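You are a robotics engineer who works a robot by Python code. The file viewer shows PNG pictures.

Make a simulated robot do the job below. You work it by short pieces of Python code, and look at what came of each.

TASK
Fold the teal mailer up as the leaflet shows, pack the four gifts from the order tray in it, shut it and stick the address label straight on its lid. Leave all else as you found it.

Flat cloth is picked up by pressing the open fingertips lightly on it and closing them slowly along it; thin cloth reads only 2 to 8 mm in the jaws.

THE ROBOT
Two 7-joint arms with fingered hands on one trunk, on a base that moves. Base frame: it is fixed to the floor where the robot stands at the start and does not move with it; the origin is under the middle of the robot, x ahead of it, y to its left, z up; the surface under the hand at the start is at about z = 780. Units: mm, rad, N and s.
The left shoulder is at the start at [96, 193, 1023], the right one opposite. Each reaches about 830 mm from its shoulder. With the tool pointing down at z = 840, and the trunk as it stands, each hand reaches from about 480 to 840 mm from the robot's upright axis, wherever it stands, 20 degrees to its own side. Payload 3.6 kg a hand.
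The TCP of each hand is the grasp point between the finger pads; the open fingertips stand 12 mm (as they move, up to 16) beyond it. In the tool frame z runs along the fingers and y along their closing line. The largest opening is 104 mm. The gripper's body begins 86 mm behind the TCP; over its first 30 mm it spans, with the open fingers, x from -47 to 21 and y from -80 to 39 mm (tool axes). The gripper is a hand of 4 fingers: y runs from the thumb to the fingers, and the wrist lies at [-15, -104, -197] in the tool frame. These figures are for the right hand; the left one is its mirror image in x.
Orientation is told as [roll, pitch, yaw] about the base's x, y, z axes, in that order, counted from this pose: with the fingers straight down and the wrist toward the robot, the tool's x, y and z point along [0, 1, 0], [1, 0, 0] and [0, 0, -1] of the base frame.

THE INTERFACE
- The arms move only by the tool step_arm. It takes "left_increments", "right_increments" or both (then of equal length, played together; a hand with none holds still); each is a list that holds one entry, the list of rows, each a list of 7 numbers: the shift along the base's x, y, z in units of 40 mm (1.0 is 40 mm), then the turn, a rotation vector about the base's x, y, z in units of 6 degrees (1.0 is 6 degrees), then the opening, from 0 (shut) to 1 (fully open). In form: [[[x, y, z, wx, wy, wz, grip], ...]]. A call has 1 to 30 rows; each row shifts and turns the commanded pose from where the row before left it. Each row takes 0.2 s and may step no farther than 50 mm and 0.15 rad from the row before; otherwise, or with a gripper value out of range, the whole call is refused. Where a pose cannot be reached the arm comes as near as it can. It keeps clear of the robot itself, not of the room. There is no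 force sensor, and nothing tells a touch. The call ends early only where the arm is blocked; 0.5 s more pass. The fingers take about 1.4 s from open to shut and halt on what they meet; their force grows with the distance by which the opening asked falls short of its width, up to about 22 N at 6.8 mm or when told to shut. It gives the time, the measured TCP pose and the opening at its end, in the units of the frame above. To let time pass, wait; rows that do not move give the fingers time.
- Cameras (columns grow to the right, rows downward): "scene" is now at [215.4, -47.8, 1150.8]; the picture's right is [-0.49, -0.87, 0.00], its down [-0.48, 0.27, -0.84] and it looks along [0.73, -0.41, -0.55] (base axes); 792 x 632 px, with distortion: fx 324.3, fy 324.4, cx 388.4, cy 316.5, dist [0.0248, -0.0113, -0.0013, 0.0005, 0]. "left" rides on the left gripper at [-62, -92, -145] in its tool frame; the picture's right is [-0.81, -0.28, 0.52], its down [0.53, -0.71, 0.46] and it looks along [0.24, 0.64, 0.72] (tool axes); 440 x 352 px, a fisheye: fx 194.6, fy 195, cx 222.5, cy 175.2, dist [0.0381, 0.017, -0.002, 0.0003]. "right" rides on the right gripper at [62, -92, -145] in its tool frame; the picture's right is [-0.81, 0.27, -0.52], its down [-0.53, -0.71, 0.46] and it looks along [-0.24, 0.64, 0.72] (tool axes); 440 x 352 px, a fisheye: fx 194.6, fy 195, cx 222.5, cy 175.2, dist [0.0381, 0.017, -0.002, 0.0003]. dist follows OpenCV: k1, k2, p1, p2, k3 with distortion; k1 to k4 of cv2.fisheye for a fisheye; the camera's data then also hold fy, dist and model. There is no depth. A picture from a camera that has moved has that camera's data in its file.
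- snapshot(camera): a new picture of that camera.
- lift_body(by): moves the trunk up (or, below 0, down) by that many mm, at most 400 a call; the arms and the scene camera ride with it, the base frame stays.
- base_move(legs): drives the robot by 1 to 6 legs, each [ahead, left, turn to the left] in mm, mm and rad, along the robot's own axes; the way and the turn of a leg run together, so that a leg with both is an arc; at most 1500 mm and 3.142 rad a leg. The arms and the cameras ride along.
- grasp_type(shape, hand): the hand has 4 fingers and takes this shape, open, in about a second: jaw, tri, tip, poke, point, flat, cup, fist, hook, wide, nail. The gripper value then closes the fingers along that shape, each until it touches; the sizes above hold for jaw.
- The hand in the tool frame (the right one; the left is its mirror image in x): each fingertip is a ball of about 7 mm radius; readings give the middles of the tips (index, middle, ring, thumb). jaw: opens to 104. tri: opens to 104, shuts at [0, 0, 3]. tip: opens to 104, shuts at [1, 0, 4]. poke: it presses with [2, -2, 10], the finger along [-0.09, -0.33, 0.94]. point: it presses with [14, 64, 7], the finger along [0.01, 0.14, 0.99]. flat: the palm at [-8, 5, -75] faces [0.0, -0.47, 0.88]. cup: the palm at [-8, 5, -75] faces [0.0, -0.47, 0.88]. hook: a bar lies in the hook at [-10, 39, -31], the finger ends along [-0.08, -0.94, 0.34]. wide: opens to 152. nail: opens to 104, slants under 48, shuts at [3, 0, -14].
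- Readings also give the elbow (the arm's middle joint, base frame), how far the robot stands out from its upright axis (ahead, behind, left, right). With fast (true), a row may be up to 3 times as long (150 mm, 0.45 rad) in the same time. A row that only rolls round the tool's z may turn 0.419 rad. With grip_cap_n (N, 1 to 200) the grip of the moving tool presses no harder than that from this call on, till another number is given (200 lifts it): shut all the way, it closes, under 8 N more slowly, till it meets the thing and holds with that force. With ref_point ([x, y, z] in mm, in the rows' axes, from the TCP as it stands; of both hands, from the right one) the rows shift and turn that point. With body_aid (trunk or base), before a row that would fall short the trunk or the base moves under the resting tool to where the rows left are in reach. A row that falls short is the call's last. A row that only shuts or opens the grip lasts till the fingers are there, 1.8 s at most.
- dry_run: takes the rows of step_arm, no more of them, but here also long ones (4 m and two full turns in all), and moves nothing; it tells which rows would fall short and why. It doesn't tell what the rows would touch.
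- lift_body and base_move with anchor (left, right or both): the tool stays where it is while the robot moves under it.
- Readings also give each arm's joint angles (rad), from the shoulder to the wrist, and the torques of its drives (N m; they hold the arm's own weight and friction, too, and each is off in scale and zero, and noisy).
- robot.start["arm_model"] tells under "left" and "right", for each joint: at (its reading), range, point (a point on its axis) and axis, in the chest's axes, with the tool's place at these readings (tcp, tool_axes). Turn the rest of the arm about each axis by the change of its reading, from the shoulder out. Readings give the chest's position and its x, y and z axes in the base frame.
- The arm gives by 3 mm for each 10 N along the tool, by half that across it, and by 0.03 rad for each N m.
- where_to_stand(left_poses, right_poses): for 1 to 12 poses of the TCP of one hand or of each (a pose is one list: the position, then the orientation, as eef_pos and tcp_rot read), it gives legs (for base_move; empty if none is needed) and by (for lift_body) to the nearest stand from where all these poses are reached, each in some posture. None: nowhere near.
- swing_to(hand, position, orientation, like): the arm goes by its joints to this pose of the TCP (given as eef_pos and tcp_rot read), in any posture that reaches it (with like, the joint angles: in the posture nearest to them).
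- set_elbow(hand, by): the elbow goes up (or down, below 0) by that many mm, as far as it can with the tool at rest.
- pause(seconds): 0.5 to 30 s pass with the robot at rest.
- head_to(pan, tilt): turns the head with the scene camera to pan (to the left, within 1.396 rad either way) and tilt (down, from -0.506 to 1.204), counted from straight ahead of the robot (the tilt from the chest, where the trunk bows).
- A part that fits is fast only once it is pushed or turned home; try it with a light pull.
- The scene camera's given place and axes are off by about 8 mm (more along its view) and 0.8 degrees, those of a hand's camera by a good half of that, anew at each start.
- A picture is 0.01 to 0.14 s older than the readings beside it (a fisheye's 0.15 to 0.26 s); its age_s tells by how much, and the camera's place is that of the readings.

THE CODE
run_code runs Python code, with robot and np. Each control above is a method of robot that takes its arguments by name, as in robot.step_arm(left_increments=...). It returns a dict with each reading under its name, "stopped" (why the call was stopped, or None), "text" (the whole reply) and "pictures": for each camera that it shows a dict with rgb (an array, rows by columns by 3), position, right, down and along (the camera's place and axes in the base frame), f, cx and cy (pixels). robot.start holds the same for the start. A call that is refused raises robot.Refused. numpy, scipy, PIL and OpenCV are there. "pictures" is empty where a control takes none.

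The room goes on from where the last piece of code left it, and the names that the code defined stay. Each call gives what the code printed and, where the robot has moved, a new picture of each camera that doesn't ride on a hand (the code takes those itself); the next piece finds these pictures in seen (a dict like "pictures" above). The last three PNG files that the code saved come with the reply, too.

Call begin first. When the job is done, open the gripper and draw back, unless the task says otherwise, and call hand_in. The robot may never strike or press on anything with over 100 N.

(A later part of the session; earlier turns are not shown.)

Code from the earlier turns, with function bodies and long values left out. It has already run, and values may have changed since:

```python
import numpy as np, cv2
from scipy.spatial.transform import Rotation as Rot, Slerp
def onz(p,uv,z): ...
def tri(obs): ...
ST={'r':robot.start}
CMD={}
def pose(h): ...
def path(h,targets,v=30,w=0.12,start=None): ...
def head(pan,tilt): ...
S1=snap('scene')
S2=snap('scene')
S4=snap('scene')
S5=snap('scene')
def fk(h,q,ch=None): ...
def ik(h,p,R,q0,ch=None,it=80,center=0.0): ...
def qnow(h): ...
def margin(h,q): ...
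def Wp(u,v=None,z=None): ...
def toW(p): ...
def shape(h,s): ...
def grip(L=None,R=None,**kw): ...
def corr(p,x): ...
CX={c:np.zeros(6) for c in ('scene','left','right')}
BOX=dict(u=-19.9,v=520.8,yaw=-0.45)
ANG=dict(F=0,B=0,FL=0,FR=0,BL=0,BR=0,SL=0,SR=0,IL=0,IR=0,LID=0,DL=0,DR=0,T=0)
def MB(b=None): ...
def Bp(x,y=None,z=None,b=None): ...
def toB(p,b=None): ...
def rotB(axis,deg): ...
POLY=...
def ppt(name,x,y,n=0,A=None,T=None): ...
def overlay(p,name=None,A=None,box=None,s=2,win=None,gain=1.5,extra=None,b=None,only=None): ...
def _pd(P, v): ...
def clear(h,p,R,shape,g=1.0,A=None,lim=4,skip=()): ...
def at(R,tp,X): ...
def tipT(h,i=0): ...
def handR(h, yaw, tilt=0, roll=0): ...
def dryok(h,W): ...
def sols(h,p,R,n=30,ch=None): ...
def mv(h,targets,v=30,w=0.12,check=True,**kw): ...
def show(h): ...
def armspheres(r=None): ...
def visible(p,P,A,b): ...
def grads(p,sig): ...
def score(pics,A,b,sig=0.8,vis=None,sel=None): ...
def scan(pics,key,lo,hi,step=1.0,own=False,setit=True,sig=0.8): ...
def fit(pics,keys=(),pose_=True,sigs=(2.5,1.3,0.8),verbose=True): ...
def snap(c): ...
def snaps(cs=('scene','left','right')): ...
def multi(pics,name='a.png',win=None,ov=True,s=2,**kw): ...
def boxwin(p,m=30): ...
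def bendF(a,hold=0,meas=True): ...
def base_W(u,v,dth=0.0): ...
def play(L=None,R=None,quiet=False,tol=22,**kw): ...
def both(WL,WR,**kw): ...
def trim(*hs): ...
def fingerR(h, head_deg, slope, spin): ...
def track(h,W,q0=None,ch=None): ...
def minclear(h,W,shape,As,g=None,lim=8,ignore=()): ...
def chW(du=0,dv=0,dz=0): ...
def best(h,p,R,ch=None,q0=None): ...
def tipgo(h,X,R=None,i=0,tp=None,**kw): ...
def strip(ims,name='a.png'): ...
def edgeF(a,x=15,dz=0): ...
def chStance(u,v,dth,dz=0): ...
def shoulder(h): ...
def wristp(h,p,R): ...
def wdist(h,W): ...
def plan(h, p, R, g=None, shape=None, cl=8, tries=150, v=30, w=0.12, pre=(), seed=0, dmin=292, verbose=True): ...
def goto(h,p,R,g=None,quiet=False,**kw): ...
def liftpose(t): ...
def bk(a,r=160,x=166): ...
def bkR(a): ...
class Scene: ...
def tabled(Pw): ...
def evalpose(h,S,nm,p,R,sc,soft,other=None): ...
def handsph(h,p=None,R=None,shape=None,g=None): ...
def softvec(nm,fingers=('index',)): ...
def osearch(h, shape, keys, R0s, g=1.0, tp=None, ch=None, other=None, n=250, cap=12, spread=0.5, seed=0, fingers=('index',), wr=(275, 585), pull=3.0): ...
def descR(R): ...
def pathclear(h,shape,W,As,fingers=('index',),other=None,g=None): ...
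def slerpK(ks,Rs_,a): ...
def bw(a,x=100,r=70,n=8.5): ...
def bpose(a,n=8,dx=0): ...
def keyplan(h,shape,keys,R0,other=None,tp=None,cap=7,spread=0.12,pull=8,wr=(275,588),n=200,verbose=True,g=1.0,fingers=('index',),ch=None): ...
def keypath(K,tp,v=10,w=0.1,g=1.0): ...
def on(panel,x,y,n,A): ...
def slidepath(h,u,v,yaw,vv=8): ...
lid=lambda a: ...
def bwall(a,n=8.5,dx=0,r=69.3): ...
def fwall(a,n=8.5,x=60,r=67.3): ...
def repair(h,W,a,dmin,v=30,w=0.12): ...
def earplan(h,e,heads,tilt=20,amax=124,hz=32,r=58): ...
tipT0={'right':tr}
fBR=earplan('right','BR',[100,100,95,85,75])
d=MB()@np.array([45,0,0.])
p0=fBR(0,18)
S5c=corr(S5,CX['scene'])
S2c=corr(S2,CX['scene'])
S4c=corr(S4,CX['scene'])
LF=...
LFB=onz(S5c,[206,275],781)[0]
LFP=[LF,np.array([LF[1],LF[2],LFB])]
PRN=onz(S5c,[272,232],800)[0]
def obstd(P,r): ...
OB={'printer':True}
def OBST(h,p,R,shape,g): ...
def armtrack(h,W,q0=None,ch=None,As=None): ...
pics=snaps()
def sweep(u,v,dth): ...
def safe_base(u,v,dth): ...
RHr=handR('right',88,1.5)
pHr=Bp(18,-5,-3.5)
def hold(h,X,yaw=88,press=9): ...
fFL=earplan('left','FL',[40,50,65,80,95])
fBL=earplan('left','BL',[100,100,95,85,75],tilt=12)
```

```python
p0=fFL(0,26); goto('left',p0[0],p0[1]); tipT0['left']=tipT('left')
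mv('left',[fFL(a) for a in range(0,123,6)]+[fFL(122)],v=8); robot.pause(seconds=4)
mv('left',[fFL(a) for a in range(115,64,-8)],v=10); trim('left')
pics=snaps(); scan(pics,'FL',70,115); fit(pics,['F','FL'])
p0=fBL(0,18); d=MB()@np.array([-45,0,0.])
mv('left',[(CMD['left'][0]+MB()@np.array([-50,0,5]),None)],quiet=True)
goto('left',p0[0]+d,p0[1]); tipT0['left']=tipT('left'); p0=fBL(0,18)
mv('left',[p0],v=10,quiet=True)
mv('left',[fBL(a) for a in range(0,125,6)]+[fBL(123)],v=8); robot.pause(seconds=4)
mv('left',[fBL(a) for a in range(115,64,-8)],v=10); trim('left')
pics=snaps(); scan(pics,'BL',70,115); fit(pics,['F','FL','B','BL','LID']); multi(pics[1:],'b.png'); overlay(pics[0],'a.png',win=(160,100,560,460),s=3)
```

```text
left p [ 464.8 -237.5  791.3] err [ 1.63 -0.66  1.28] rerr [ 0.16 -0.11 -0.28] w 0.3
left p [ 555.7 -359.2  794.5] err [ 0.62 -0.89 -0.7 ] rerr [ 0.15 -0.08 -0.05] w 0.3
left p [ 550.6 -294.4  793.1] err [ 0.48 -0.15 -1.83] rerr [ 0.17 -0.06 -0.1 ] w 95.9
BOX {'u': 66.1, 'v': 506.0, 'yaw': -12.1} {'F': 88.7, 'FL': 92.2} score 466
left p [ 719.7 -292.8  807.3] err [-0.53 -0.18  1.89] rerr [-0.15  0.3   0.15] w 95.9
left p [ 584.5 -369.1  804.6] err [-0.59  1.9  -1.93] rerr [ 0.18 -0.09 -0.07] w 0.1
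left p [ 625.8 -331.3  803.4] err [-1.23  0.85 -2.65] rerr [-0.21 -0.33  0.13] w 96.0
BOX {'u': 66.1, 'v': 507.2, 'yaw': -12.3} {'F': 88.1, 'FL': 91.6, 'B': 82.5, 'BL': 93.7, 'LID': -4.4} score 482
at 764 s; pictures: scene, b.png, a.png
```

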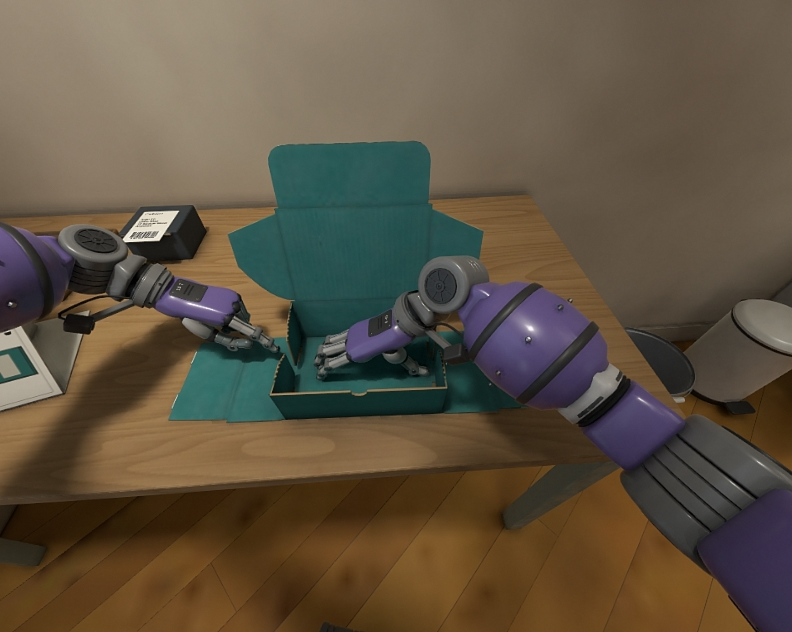

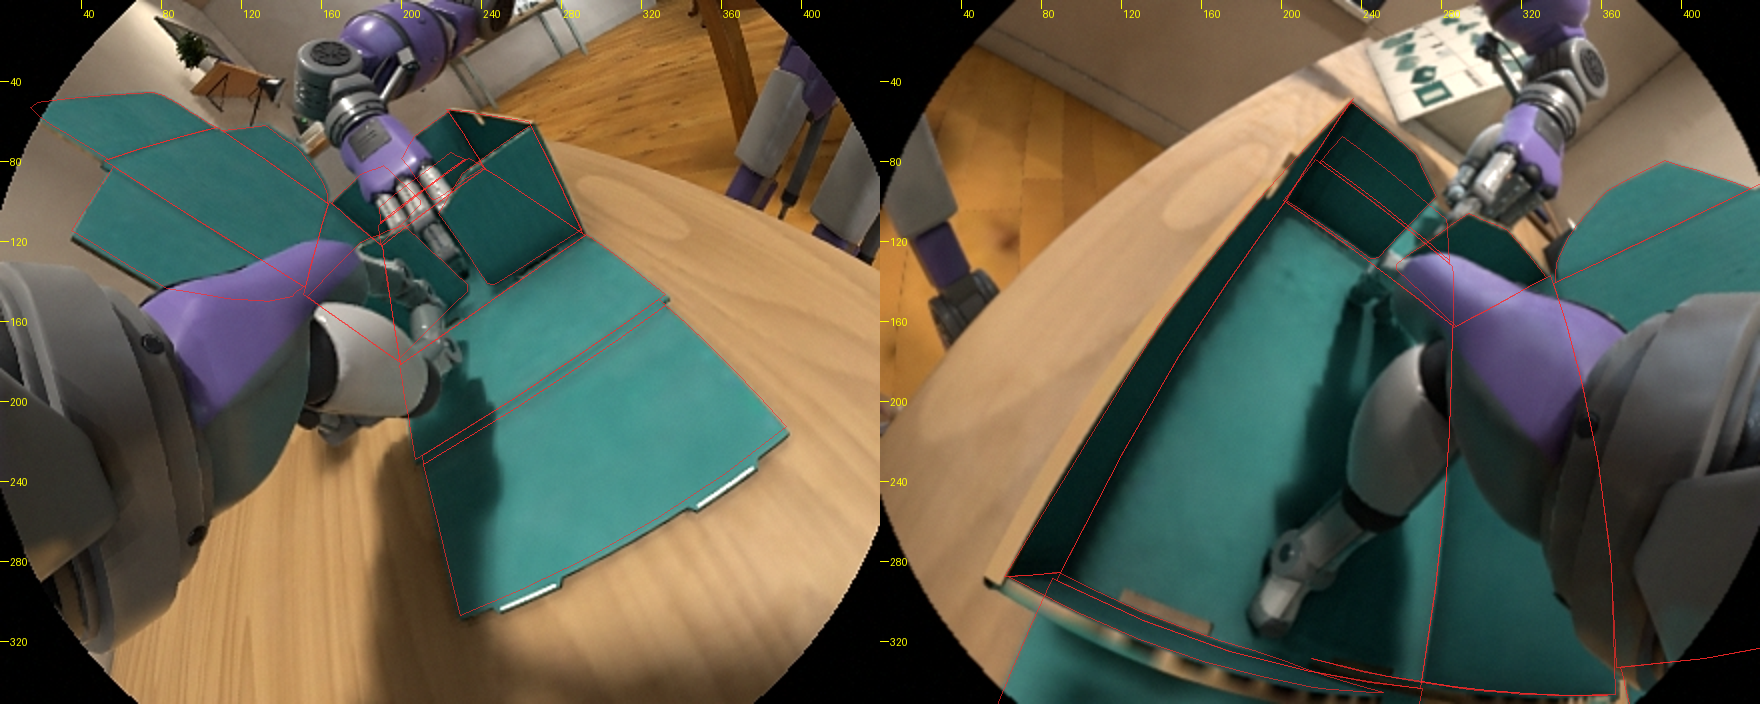

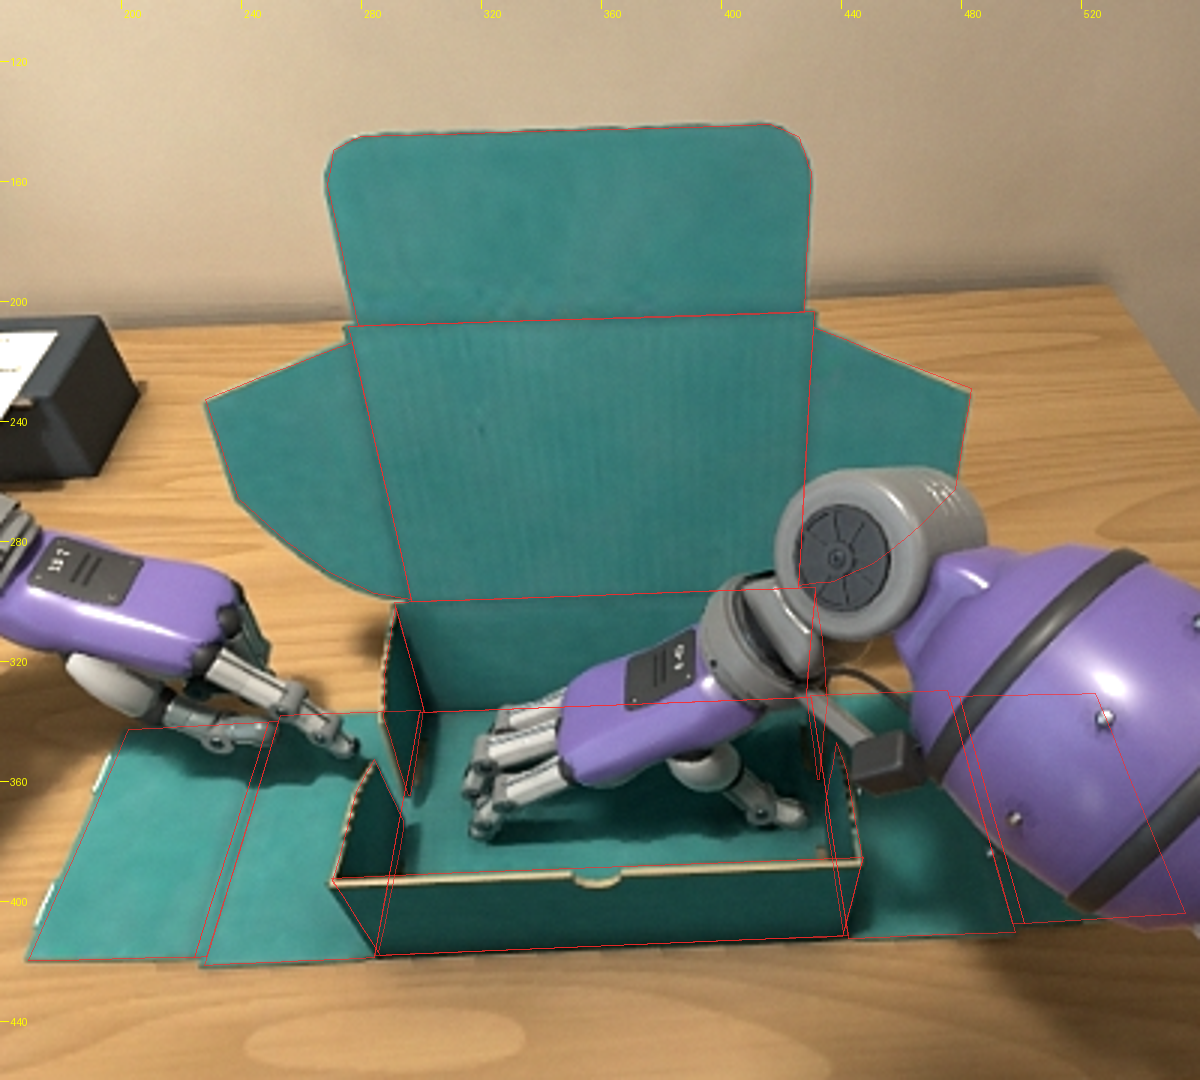

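```python
mv('left',[(CMD['left'][0]+MB()@np.array([-60,-40,30]),None),(CMD['left'][0]+MB()@np.array([-70,-110,110]),None)],quiet=True)
mv('right',[(CMD['right'][0]+[0,0,25],None)],v=8,quiet=True); trim()
mv('right',[(CMD['right'][0]+[0,0,115],None)],quiet=True)
shape('right','jaw')
safe_base(-10,-30,-0.35); head(0.15,0.85)
pics=snaps(); fit(pics,['F','FL','FR','B','BL','BR','LID','DL','DR'])
Rg=handR('right',0,8); Xg=Bp(ppt('F',-25,-76.7-64,-0.5))
Ru=fingerR('left',35,15,180); tl=tipT('left')
print(best('right',Xg,Rg),best('right',Xg+[0,0,35],Rg)[1])
for o in sols('left',at(Ru,tl,Bp(-185,-95,10)),Ru)[:5]: print(o)
print(qnow('left'),qnow('right'))
```

```text
sweep {'left': (101, 138), 'right': (32, 400)}
base None [-7.6, -316.5, -0.563]
BOX {'u': 64.9, 'v': 507.2, 'yaw': -12.2} {'F': 85.5, 'FL': 101.2, 'FR': 90.2, 'B': 82.9, 'BL': 93.7, 'BR': 92.6, 'LID': -5.6, 'DL': 0.6, 'DR': 15.1} score 382
((np.float64(0.0), array([ 1.55,  0.09, -1.47,  1.93,  0.26, -1.76,  1.44]), array([285.86, 228.35, 194.81])), 0.25) 0.21
(array([-0.03,  0.58,  0.4 ,  2.41, -2.19,  1.13, -0.29]), 0.10300564245717592, array([-373.86,   64.15,  127.14]))
(array([-0.25,  0.99,  0.35,  2.41, -2.26,  0.75,  0.06]), 0.1029991336971725, array([-448.64,  108.46,  222.21]))
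(array([-0.02,  1.94, -0.4 ,  2.41,  2.58,  0.48,  2.01]), 0.10299759980410172, array([-417.55,  279.97,  430.12]))
(array([ 2.23,  1.74, -2.39,  2.41, -2.71,  0.44,  0.76]), 0.1029512564106656, array([-468.6 ,  185.18,  332.13]))
(array([ 0.12,  0.3 ,  0.49,  2.41,  0.92, -1.4 ,  2.65]), 0.10288594832436626, array([-296.4 ,   55.63,   77.43]))
[ 1.86  1.85 -1.56  1.85  2.46 -1.24 -1.59] [ 1.57  0.11 -0.95  1.53  1.38 -1.49 -0.64]
at 772 s; pictures: scene
```

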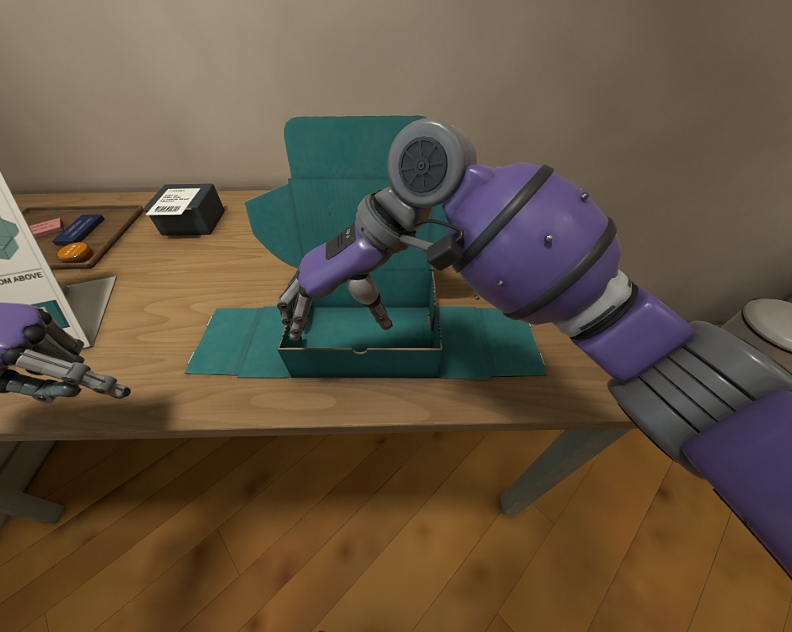

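```python
ANG.update(F=88,FL=92,FR=92)
safe_base(-10,-75,-0.1); head(-0.1,0.8)
Rg=handR('right',0,8); Xg=Bp(ppt('F',-25,-76.7-64,-0.5))
goto('right',Xg-Rg[:,2]*45,Rg,0.4,quiet=True)
Ru=fingerR('left',30,15,180); tl=tipT('left')
Rm=fingerR('left',50,35,90)
W_=path('left',[(at(Rm,tl,Bp(-250,-130,130)),Rm),(at(Ru,tl,Bp(-200,-120,40)),Ru)],w=0.14)
print(dryok('left',W_),wdist('left',W_).round(),minclear('left',W_,'point',ANG),armtrack('left',W_))
```

```text
sweep {'left': (140, 232), 'right': (31, 326)}
base None [-52.8, -298.9, -0.314]
every row is in reach [405. 402. 396. 389. 381. 371. 359. 347. 334. 320. 306. 292. 278. 266. 266. 268. 269. 270. 272. 275. 277. 280. 283. 287. 291. 295. 300.] {} {'err': 0.0, 'margin': 0.09, 'q6': 1.17, 'forearm': (204, 26, 'table'), 'leaflet': 351, 'q': array([-0.36,  2.36,  0.12,  2.3 ,  2.68,  0.47,  2.29])}
at 779 s; pictures: scene
```

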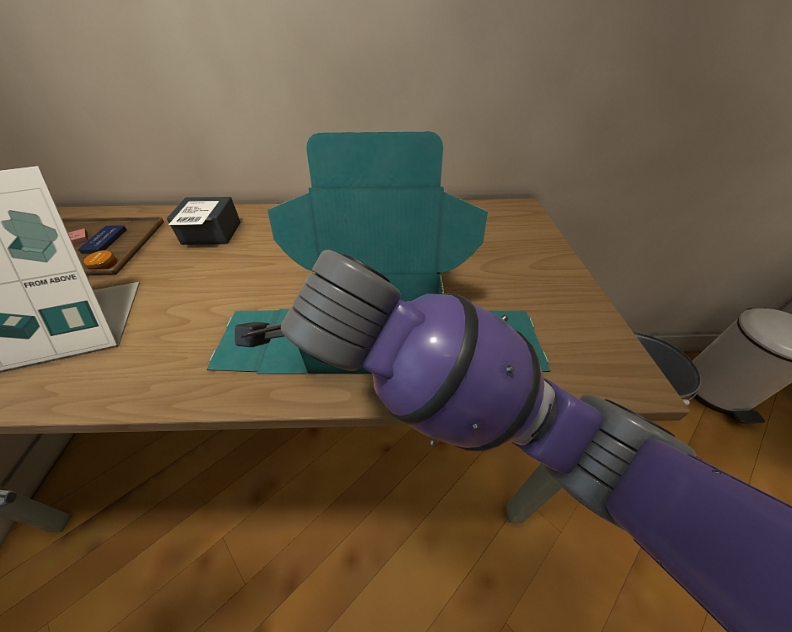

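```python
play(L=W_); trim(); print(qnow('left'),toW(ST['r']['left_elbow']))
pics=snaps(); fit(pics,['F'])
tl=tipT('left'); tipgo('left',Bp(-195,-100,11),tp=tl,v=12,quiet=True); trim('left'); tl=tipT('left')
Xg=Bp(ppt('F',-25,-76.7-64,-0.5))
mv('right',[(Xg,Rg)],v=12,quiet=True); grip(R=0.0,quiet=True); show('right')
def tippose(a,X=None,R=None):
    Q=rotB((1,0,0),-a); piv=Bp(0,79,-1); return (piv+Q@(Xg-piv),Q@Rg)
mv('right',[tippose(a) for a in np.arange(2,12.1,2)],v=7); show('left')
pics=snaps(); multi(pics[1:],'a.png',ov=False)
```

```text
left p [ 462.8 -281.9  882.6] err [-2.86  0.28 -0.12] rerr [ 0.25  0.01 -0.18] w 96.0
[-0.36  2.25  0.18  2.31  2.88  0.42  2.02] [-418.03  210.9   456.6 ]
BOX {'u': 65.9, 'v': 507.8, 'yaw': -12.4} {'F': 87.1} score 507
right tcp [-26.83 -80.29  63.8 ] cmd [-25.   -80.44  64.89] tipsB [[-33.1, -75.2, 60.5], [-16.1, -74.4, 60.4], [-0.1, -75.9, 64.3], [-26.9, -89.1, 59.6]] tq [ 9.78 -2.85  6.25  3.61 -0.69  0.25 -0.05]
right p [ 453.7 -450.3  876.3] err [ 0.78  0.96 -0.3 ] rerr [-0.    0.14 -0.22] w 1.1
left tcp [-178.4  -99.3   73.9] cmd [-178.21  -99.     73.8 ] tipsB [[-194.4, -99.1, 11.1], [-197.8, -153.3, 88.2], [-188.1, -165.4, 90.8], [-209.5, -117.0, 46.4]] tq [12.44  4.37  4.27 -0.29 -0.17  0.43 -0.07]
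at 792 s; pictures: scene, a.png
```

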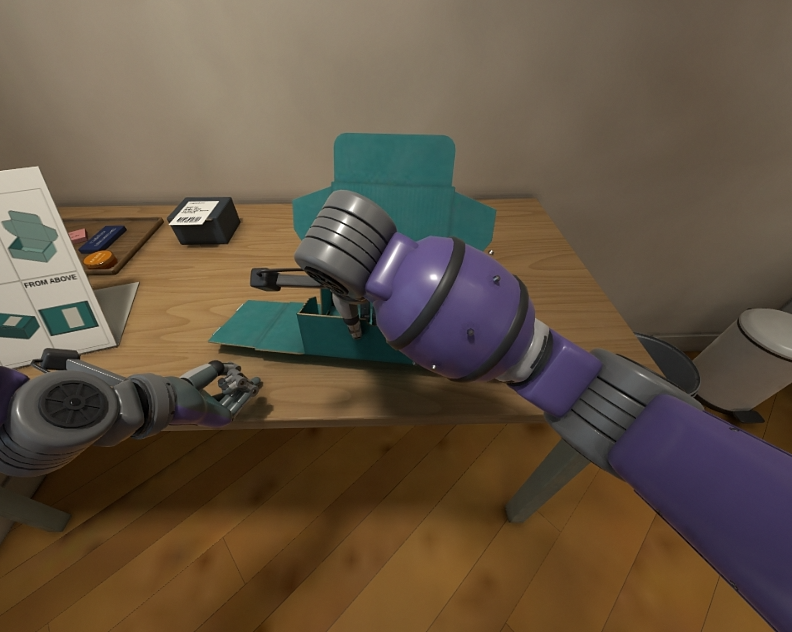

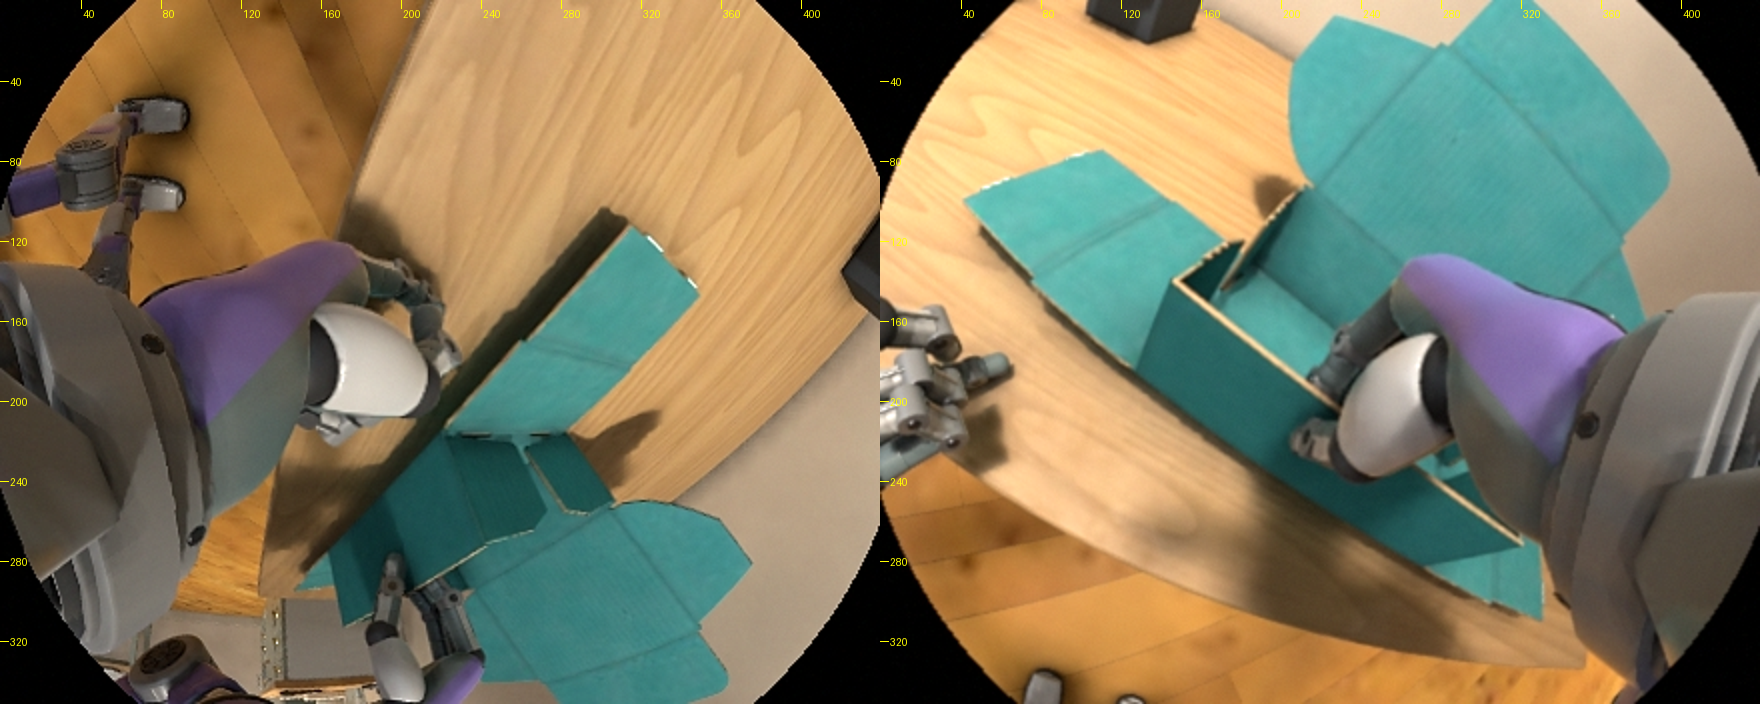

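```python
for a,b in [((261.5,170.5),(75,141)),((222,214),(128,184)),((314.5,113),(42,101))]:
    X,e=tri([(pics[1],a),(pics[2],b)]); print(toB(X),e)
```

```text
[-204.68  -52.64   33.27] [2.5, 2.5]
[-117.82  -58.94   29.83] [1.5, 1.5]
[-289.18  -35.71   31.69] [1.7, 1.7]
at 792 s; pictures: none, as the robot has not moved
```

```python
tipgo('left',Bp(-186,-39,11),tp=tl,v=9); show('left')
mv('right',[tippose(a) for a in np.arange(10,-0.1,-2)],v=7,quiet=True)
pics=snaps(); multi(pics[1:],'a.png',ov=False)
grip(R=0.4,quiet=True); mv('right',[(CMD['right'][0]-Rg[:,2]*45,Rg)],v=12,quiet=True); trim('right')
ANG['SL']=10; BOX['yaw']-=4
pics=snaps(); fit(pics,['F','B','SL'],sigs=(4,2.5,1.3,0.8)); multi(pics[1:],'b.png'); show('left')
```

```text
left p [ 535.4 -328.5  854.5] err [0.24 0.89 0.69] rerr [0.09 0.07 0.17] w 96.0
left tcp [-170.97  -39.46   74.5 ] cmd [-170.06  -39.31   73.81] tipsB [[-187.0, -39.3, 11.7], [-190.2, -93.5, 88.8], [-180.6, -105.6, 91.4], [-202.0, -57.3, 47.0]] tq [13.89  4.49  4.96 -1.51 -0.07  0.6  -0.02]
BOX {'u': 74.0, 'v': 507.0, 'yaw': -20.3} {'F': 115.8, 'B': 72.3, 'SL': 1.2} score 372
left tcp [-170.4   -63.94   72.4 ] cmd [-170.89  -64.31   73.81] tipsB [[-185.1, -66.0, 9.3], [-182.0, -120.2, 86.6], [-170.8, -130.8, 89.1], [-198.7, -85.8, 44.8]] tq [13.85  3.77  4.91 -1.45 -0.14  0.55 -0.06]
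at 798 s; pictures: scene, a.png, b.png
```

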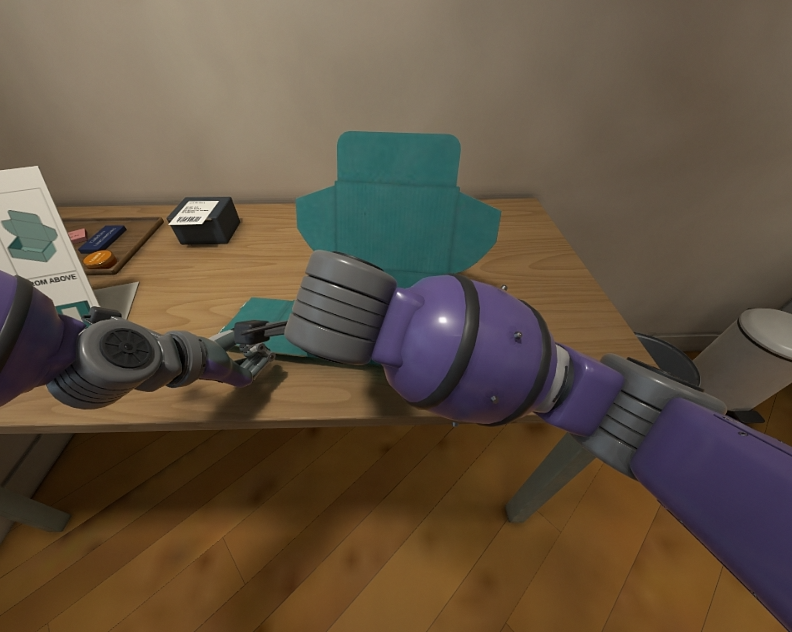

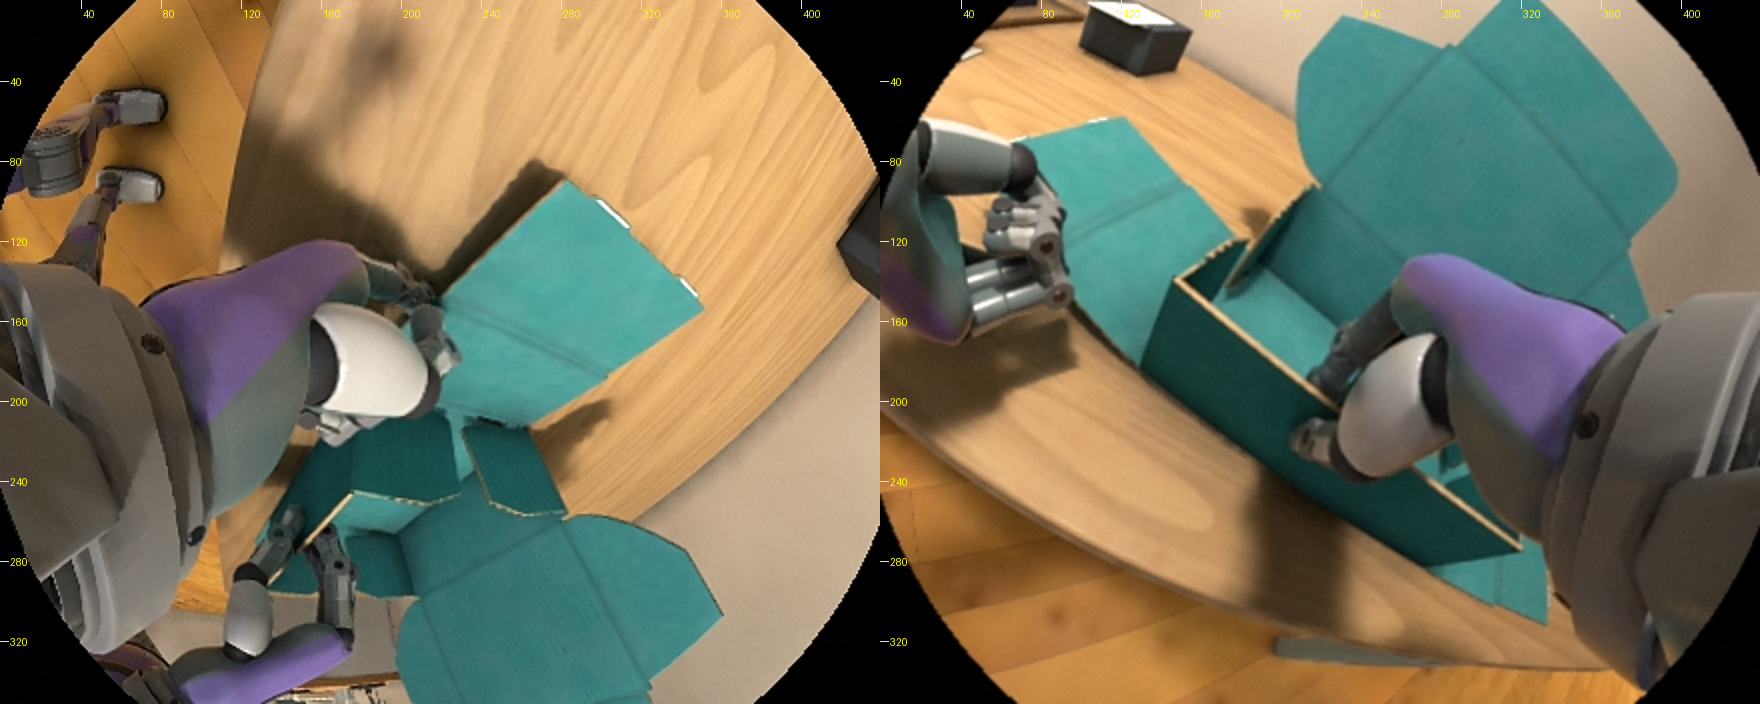

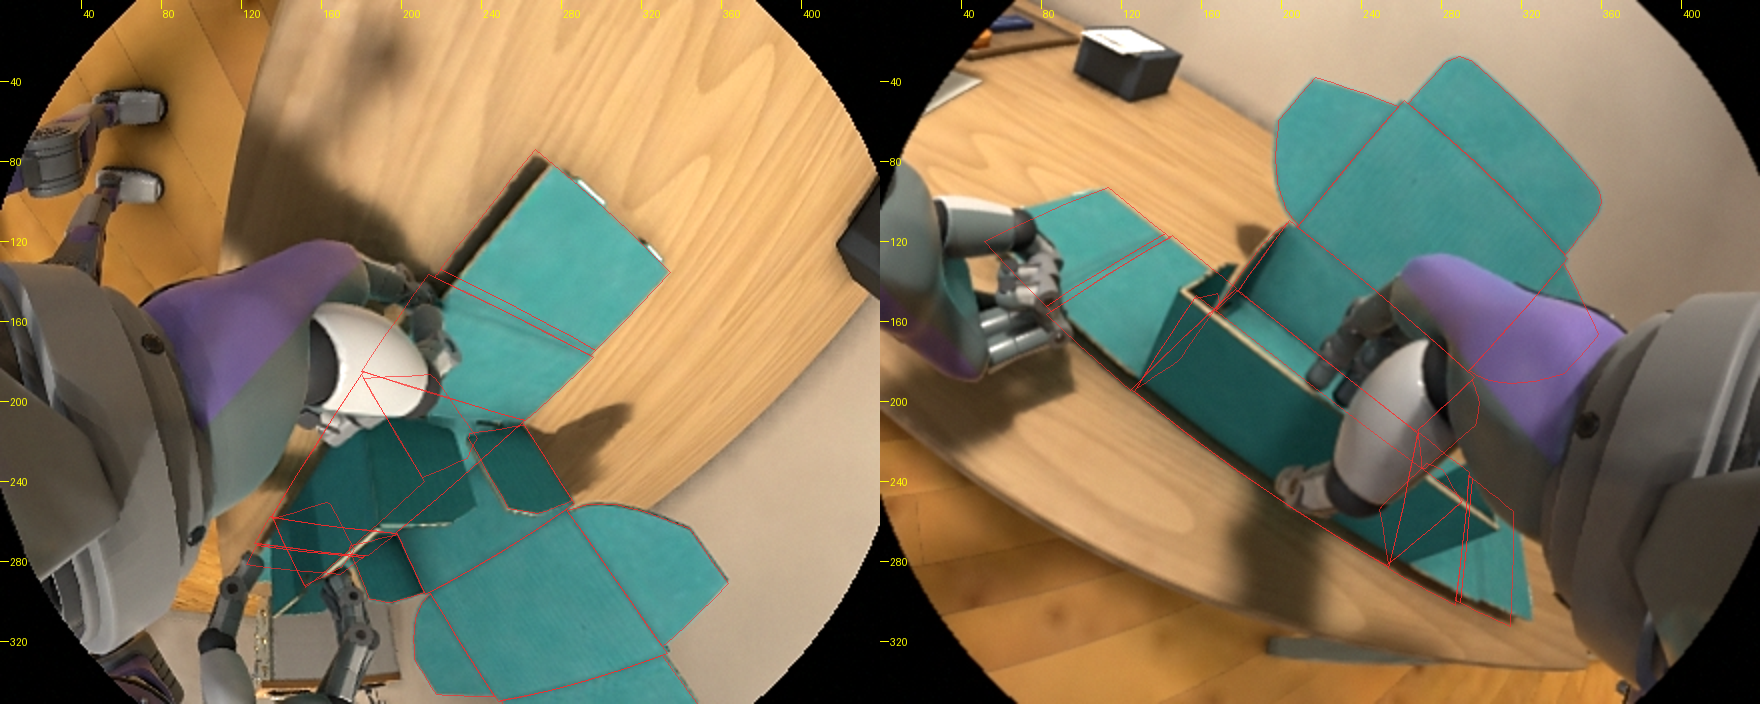

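```python
ANG.update(F=88,B=80,SL=12)
mv('right',[(CMD['right'][0]+[0,0,55],None)],v=20,quiet=True); trim('right')
shape('right','point'); tr=tipT('right')
RHp=handR('right',80,0)
print(clear('right',at(RHp,tr,Bp(-2,-8,8)),RHp,'point',lim=12))
goto('right',at(RHp,tr,Bp(-2,-8,150)),RHp,quiet=True,cl=20); tr=tipT('right')
tipgo('right',Bp(-2,-8,35),tp=tr,v=20,quiet=True); tipgo('right',Bp(-2,-8,1),tp=tr,v=5,quiet=True); show('right'); show('left')
pics=snaps(); scan(pics,'SL',5,25,0.5); fit(pics,['F','B','LID','SL','IL']); multi(pics[1:],'b.png'); show('left')
```

```text
{'base': ('index_tip', -1.5), 'table': ('index_tip', 0.5)}
right tcp [62.87 -5.19  5.4 ] cmd [62.43 -5.15  0.44] tipsB [[-2.1, -7.9, 7.9], [73.1, 1.8, 64.1], [78.8, 17.5, 68.3], [31.1, -17.3, 33.6]] tq [ 7.83  3.31  3.86  1.26 -0.44 -0.23 -0.2 ]
left tcp [-170.05  -64.31   72.4 ] cmd [-170.89  -64.31   73.81] tipsB [[-185.4, -67.5, 8.6], [-181.7, -120.6, 86.4], [-170.4, -131.2, 89.0], [-198.3, -86.1, 44.8]] tq [15.17  3.61  5.1  -1.36 -0.18  0.66 -0.1 ]
BOX {'u': 73.7, 'v': 506.6, 'yaw': -20.5} {'F': 83.5, 'B': 80.0, 'LID': -4.5, 'SL': 16.1, 'IL': -1.2} score 580
left tcp [-169.7   -64.37   72.4 ] cmd [-170.54  -64.38   73.81] tipsB [[-185.1, -67.6, 8.6], [-181.1, -120.7, 86.4], [-169.9, -131.3, 89.0], [-197.9, -86.3, 44.8]] tq [15.17  3.61  5.1  -1.36 -0.18  0.66 -0.1 ]
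at 807 s; pictures: scene, b.png
```

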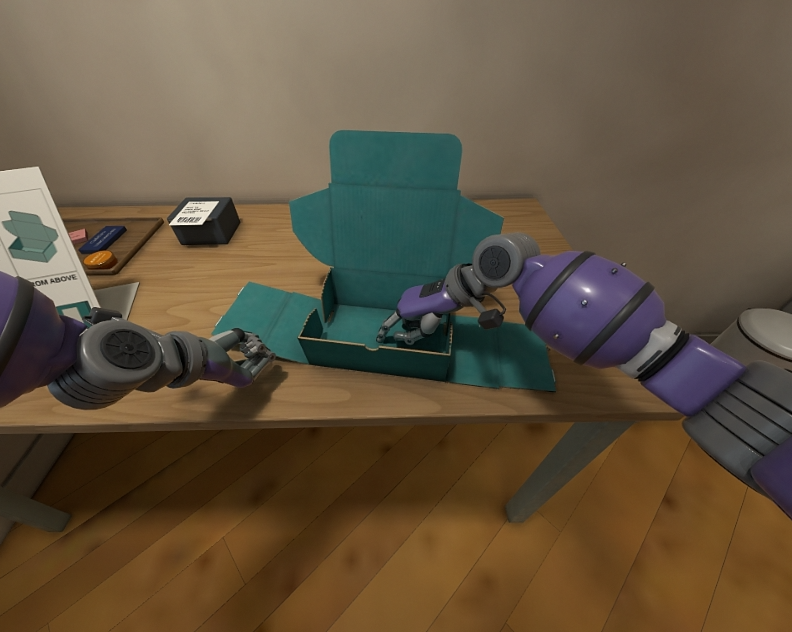

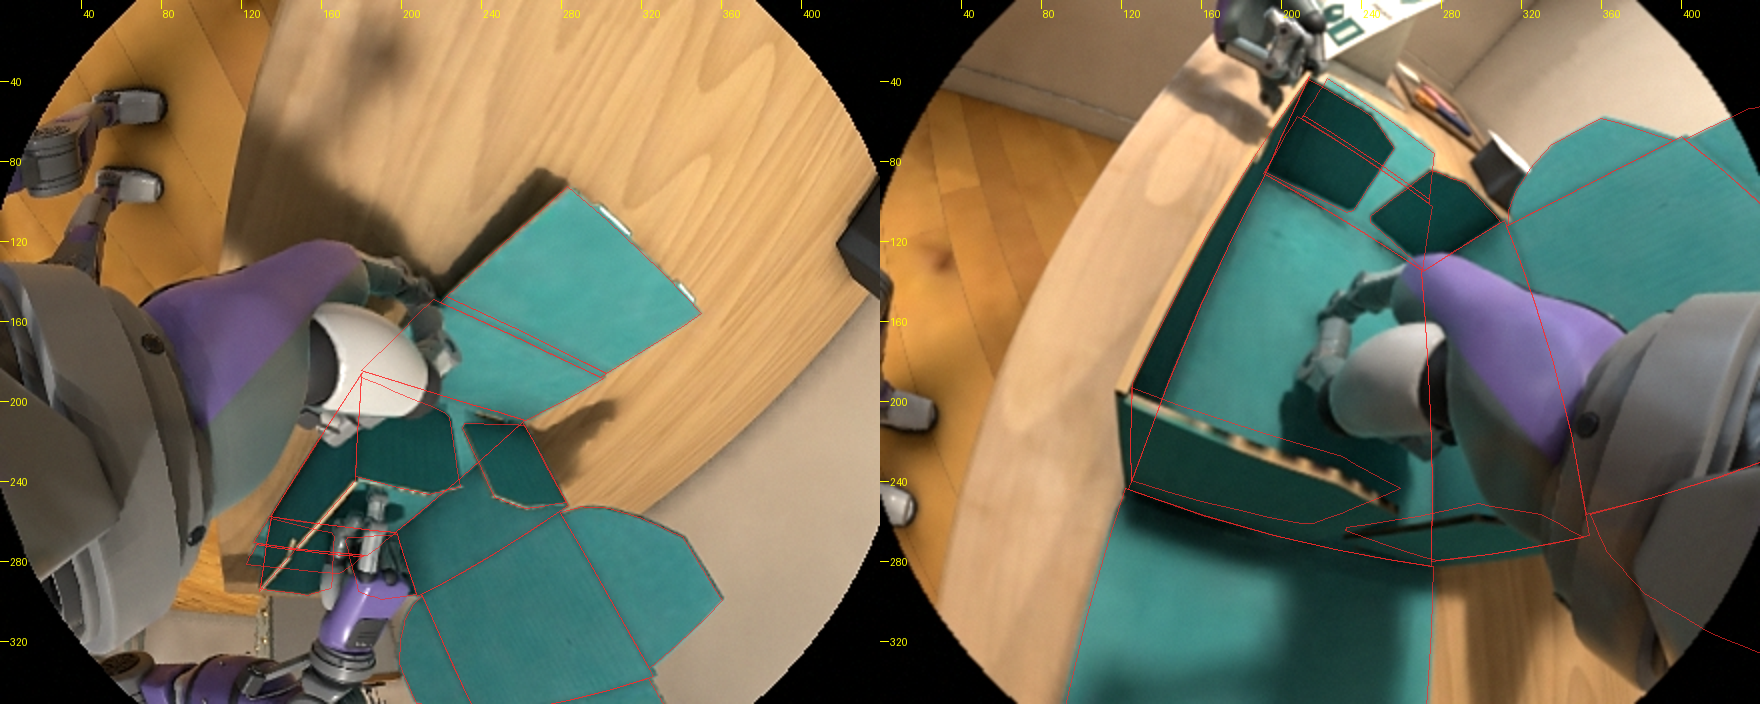

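```python
tl=tipT('left'); oth=handsph('right'); Rc=CMD['left'][1]
ks=[16,35,60,90]
keys=[on('SL',-185,-63,9.5,{'SL':a})+(rotB((0,0,1),-(a-16)*0.25)@rotB((0,1,0),(a-16)*0.5)@rotB((1,0,0),min(a-16,25)*0.5)@Rc,) for a in ks]
K=keyplan('left','point',keys,None,other=oth,tp=tl,cap=8,wr=(280,575))
def sl(a,n=9.5):
    R=slerpK(ks,[k[1] for k in K],a); return (at(R,tl,on('SL',-185,-63,n,{'SL':a})[0]),R,1.0)
Aa=list(range(18,91,4)); W_=[sl(a) for a in Aa]; As=[{'SL':a} for a in Aa]
print(pathclear('left','point',W_,As,other=oth),armtrack('left',W_,As=As),dryok('left',W_))
```

```text
[-185.  -63.   10.] z[ 0.37  0.93 -0.09] y[-0.02 -0.09 -1.  ] (8.0, 'index1', 'SL') [382]
[-178.  -63.   31.] z[ 0.45  0.89 -0.03] y[-0.2   0.07 -0.98] (9.1, 'thumb_tip', 'SL') [358]
[-160.  -63.   54.] z[ 0.54  0.84 -0.02] y[-0.37  0.22 -0.9 ] (8.0, 'thumb_tip', 'IL') [335]
[-128.  -63.   68.] z[ 0.62  0.77 -0.16] y[-0.56  0.3  -0.77] (11.2, 'thumb_tip', 'IL') [317]
[(7.7, 8, 'thumb_tip', 'IL'), (7.7, 9, 'thumb_tip', 'IL'), (7.8, 10, 'thumb_tip', 'IL')] {'err': 14.9, 'margin': 0.02, 'q6': 0.81, 'forearm': (145, 0, 'table'), 'leaflet': 293, 'q': array([-0.64,  2.55,  0.42,  2.21,  2.84,  0.81,  1.48])} left hand would fall short: row 17, 19 (row 17: joint 2, 5 at its end (1 is at the shoulder); short by 7.0 mm and 0.035 rad; another posture of the arm reaches the last pose; with body_aid the robot looks for a place from which the rows are in reach)
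left fingertips at the last pose, as now bent (base frame): [[514.0, -365.0, 848.0], [437.0, -338.0, 897.0], [423.0, -337.0, 890.0], [490.0, -351.0, 881.0]]
at 807 s; pictures: scene
```

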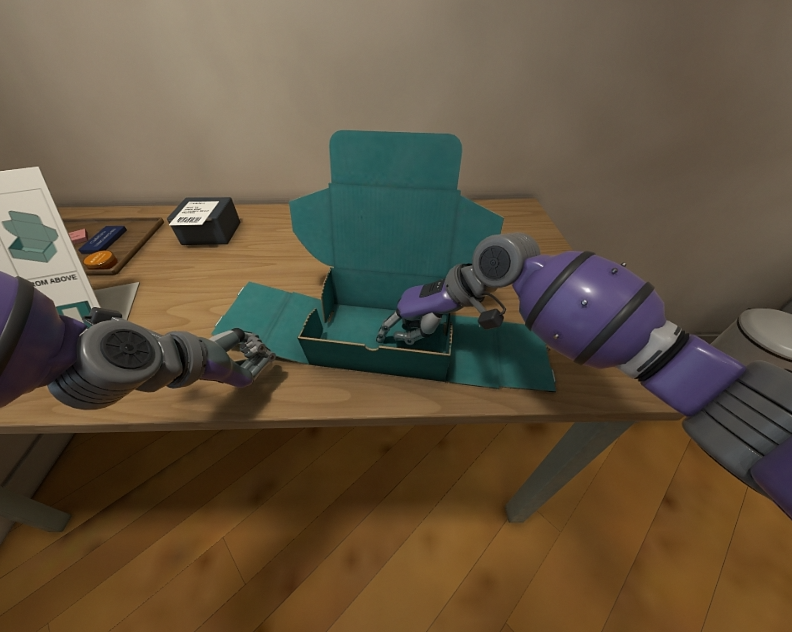

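```python
for kz,ky,kx in [(0.25,0.5,0),(0.1,0.3,0),(0.3,0.0,0.0),(0,0.5,-0.2),(0.4,0.6,-0.3),(0,0,0)]:
    def sl(a,n=9.5):
        R=rotB((0,0,1),-(a-16)*kz)@rotB((0,1,0),(a-16)*ky)@rotB((1,0,0),min(a-16,40)*kx)@Rc; return (at(R,tl,on('SL',-185,-63,n,{'SL':a})[0]),R,1.0)
    W_=[sl(a) for a in Aa]; print(kz,ky,kx,pathclear('left','point',W_,As,other=oth)[:1],dryok('left',W_)[:90])
```

```text
0.25 0.5 0 [(1.2, 14, 'thumb_tip', 'IL')] left hand would fall short: row 5, 6, 7, 8, 9, 10, 11, 12, 13, 15, 17, 19 (row 5: joint 2,
0.1 0.3 0 [(0.1, 12, 'thumb_tip', 'IL')] left hand would fall short: row 6, 8, 10, 12, 13, 15, 16, 18, 19 (row 6: joint 2, 5 at its
0.3 0.0 0.0 [(-2.1, 8, 'thumb_tip', 'IL')] every row is in reach
0 0.5 -0.2 [(-3.6, 18, 'thumb_tip', 'IL')] left hand would fall short: row 3, 4, 5, 6, 7, 8, 9, 10, 11, 12, 13, 14, 15, 16, 17, 18, 1
0.4 0.6 -0.3 [(-1.1, 16, 'thumb_tip', 'IL')] left hand would fall short: row 4, 5, 6, 7, 8, 9, 10, 11, 13, 15, 17, 19 (row 4: joint 2, 
0 0 0 [(0.4, 9, 'thumb_tip', 'IL')] left hand would fall short: row 15, 18 (row 15: joint 2, 5 at its end (1 is at the shoulde
at 807 s; pictures: scene
```

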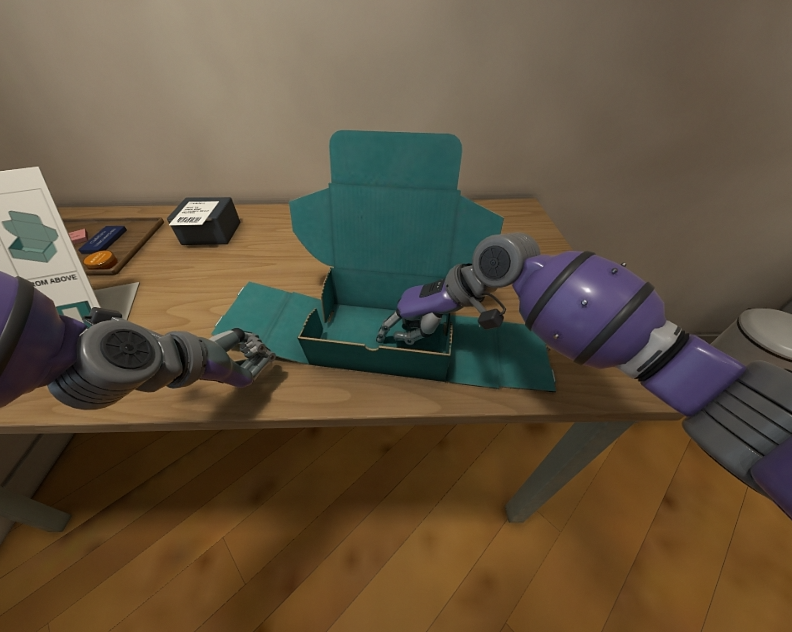

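```python
for kz,ky,kx in [(0.3,0.1,0.5),(0.2,0.2,0.6),(0.3,0.25,0.7),(0.1,0,0.5),(0.35,0.3,0.6)]:
    def sl(a,n=9.5):
        R=rotB((0,0,1),-max(a-35,0)*kz)@rotB((0,1,0),(a-16)*ky)@rotB((1,0,0),min(a-16,40)*kx)@Rc; return (at(R,tl,on('SL',-185,-64,n,{'SL':a})[0]),R,1.0)
    W_=[sl(a) for a in Aa]; print(kz,ky,kx,pathclear('left','point',W_,As,other=oth)[:1],dryok('left',W_)[:90],armtrack('left',W_,As=As))
```

```text
0.3 0.1 0.5 [(8.6, 0, 'index1', 'SL')] every row is in reach {'err': 0.0, 'margin': 0.11, 'q6': 0.58, 'forearm': (139, 10, 'table'), 'leaflet': 294, 'q': array([-0.72,  2.25,  0.54,  2.09,  2.28,  0.44,  2.15])}
0.2 0.2 0.6 [(8.6, 0, 'index1', 'SL')] every row is in reach {'err': 0.0, 'margin': 0.1, 'q6': 0.73, 'forearm': (133, 9, 'table'), 'leaflet': 295, 'q': array([-0.77,  2.33,  0.51,  2.16,  2.49,  0.72,  1.88])}
0.3 0.25 0.7 [(8.7, 0, 'index1', 'SL')] every row is in reach {'err': 0.0, 'margin': 0.11, 'q6': 0.75, 'forearm': (122, 10, 'table'), 'leaflet': 295, 'q': array([-0.81,  2.27,  0.52,  2.1 ,  2.23,  0.65,  1.94])}
0.1 0 0.5 [(8.6, 0, 'index1', 'SL')] every row is in reach {'err': 0.0, 'margin': 0.11, 'q6': 0.65, 'forearm': (139, 9, 'table'), 'leaflet': 294, 'q': array([-0.75,  2.3 ,  0.54,  2.16,  2.5 ,  0.65,  2.15])}
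0.35 0.3 0.6 [(8.6, 0, 'index1', 'SL')] every row is in reach {'err': 0.0, 'margin': 0.1, 'q6': 0.69, 'forearm': (133, 9, 'table'), 'leaflet': 295, 'q': array([-0.74,  2.3 ,  0.48,  2.12,  2.35,  0.6 ,  1.83])}
at 807 s; pictures: scene
```

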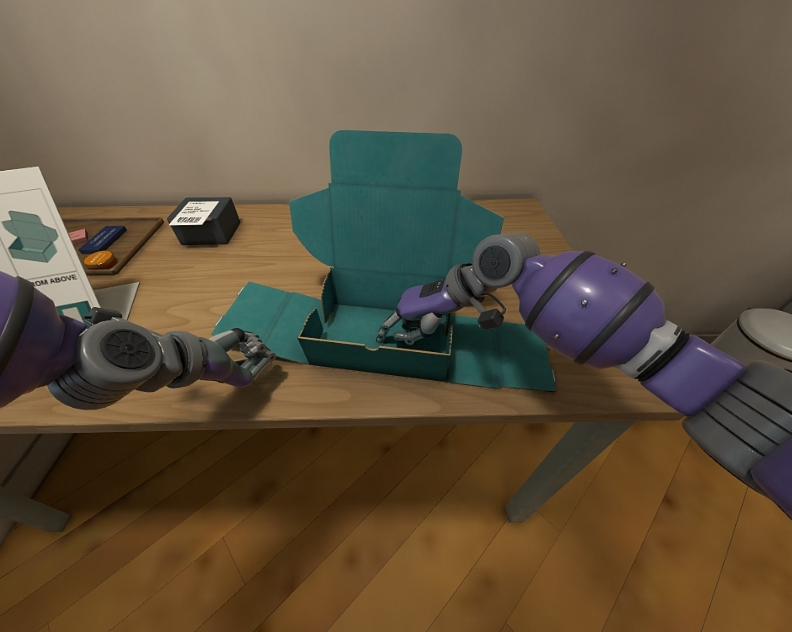

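```python
kz,ky,kx=0.2,0.2,0.6
def sl(a,n=9.5):
    R=rotB((0,0,1),-max(a-35,0)*kz)@rotB((0,1,0),(a-16)*ky)@rotB((1,0,0),min(a-16,40)*kx)@Rc; return (at(R,tl,on('SL',-185,-64,n,{'SL':a})[0]),R,1.0)
play(L=[sl(a) for a in range(18,91,4)]); show('left'); show('right')
ANG['SL']=88
pics=snaps(); scan(pics,'SL',70,95,0.5); fit(pics,['F','B','LID','SL','IL']); multi(pics[1:],'b.png'); overlay(pics[0],'a.png',win=(200,100,600,420),s=3)
```

```text
left p [ 473.2 -371.1  901.6] err [-1.8   0.4   0.21] rerr [ 0.22 -0.43  0.42] w 0.0
left tcp [-101.97  -93.97  121.6 ] cmd [-102.61  -92.24  121.39] tipsB [[-126.0, -64.3, 70.6], [-126.1, -147.6, 114.9], [-117.9, -160.0, 110.1], [-139.2, -95.8, 96.1]] tq [12.74  3.7   5.26  0.65 -0.49  0.6  -0.11]
right tcp [60.85 -4.4   6.9 ] cmd [62.57 -4.41  0.44] tipsB [[-1.8, -7.5, 7.7], [71.4, 2.5, 65.5], [77.1, 18.2, 69.7], [29.2, -16.5, 35.2]] tq [ 7.13  3.92  2.93  1.17 -0.58 -0.56 -0.21]
BOX {'u': 78.0, 'v': 505.5, 'yaw': -20.4} {'F': 84.5, 'B': 80.0, 'LID': -3.3, 'SL': 85.7, 'IL': 4.6} score 634
at 811 s; pictures: scene, b.png, a.png
```

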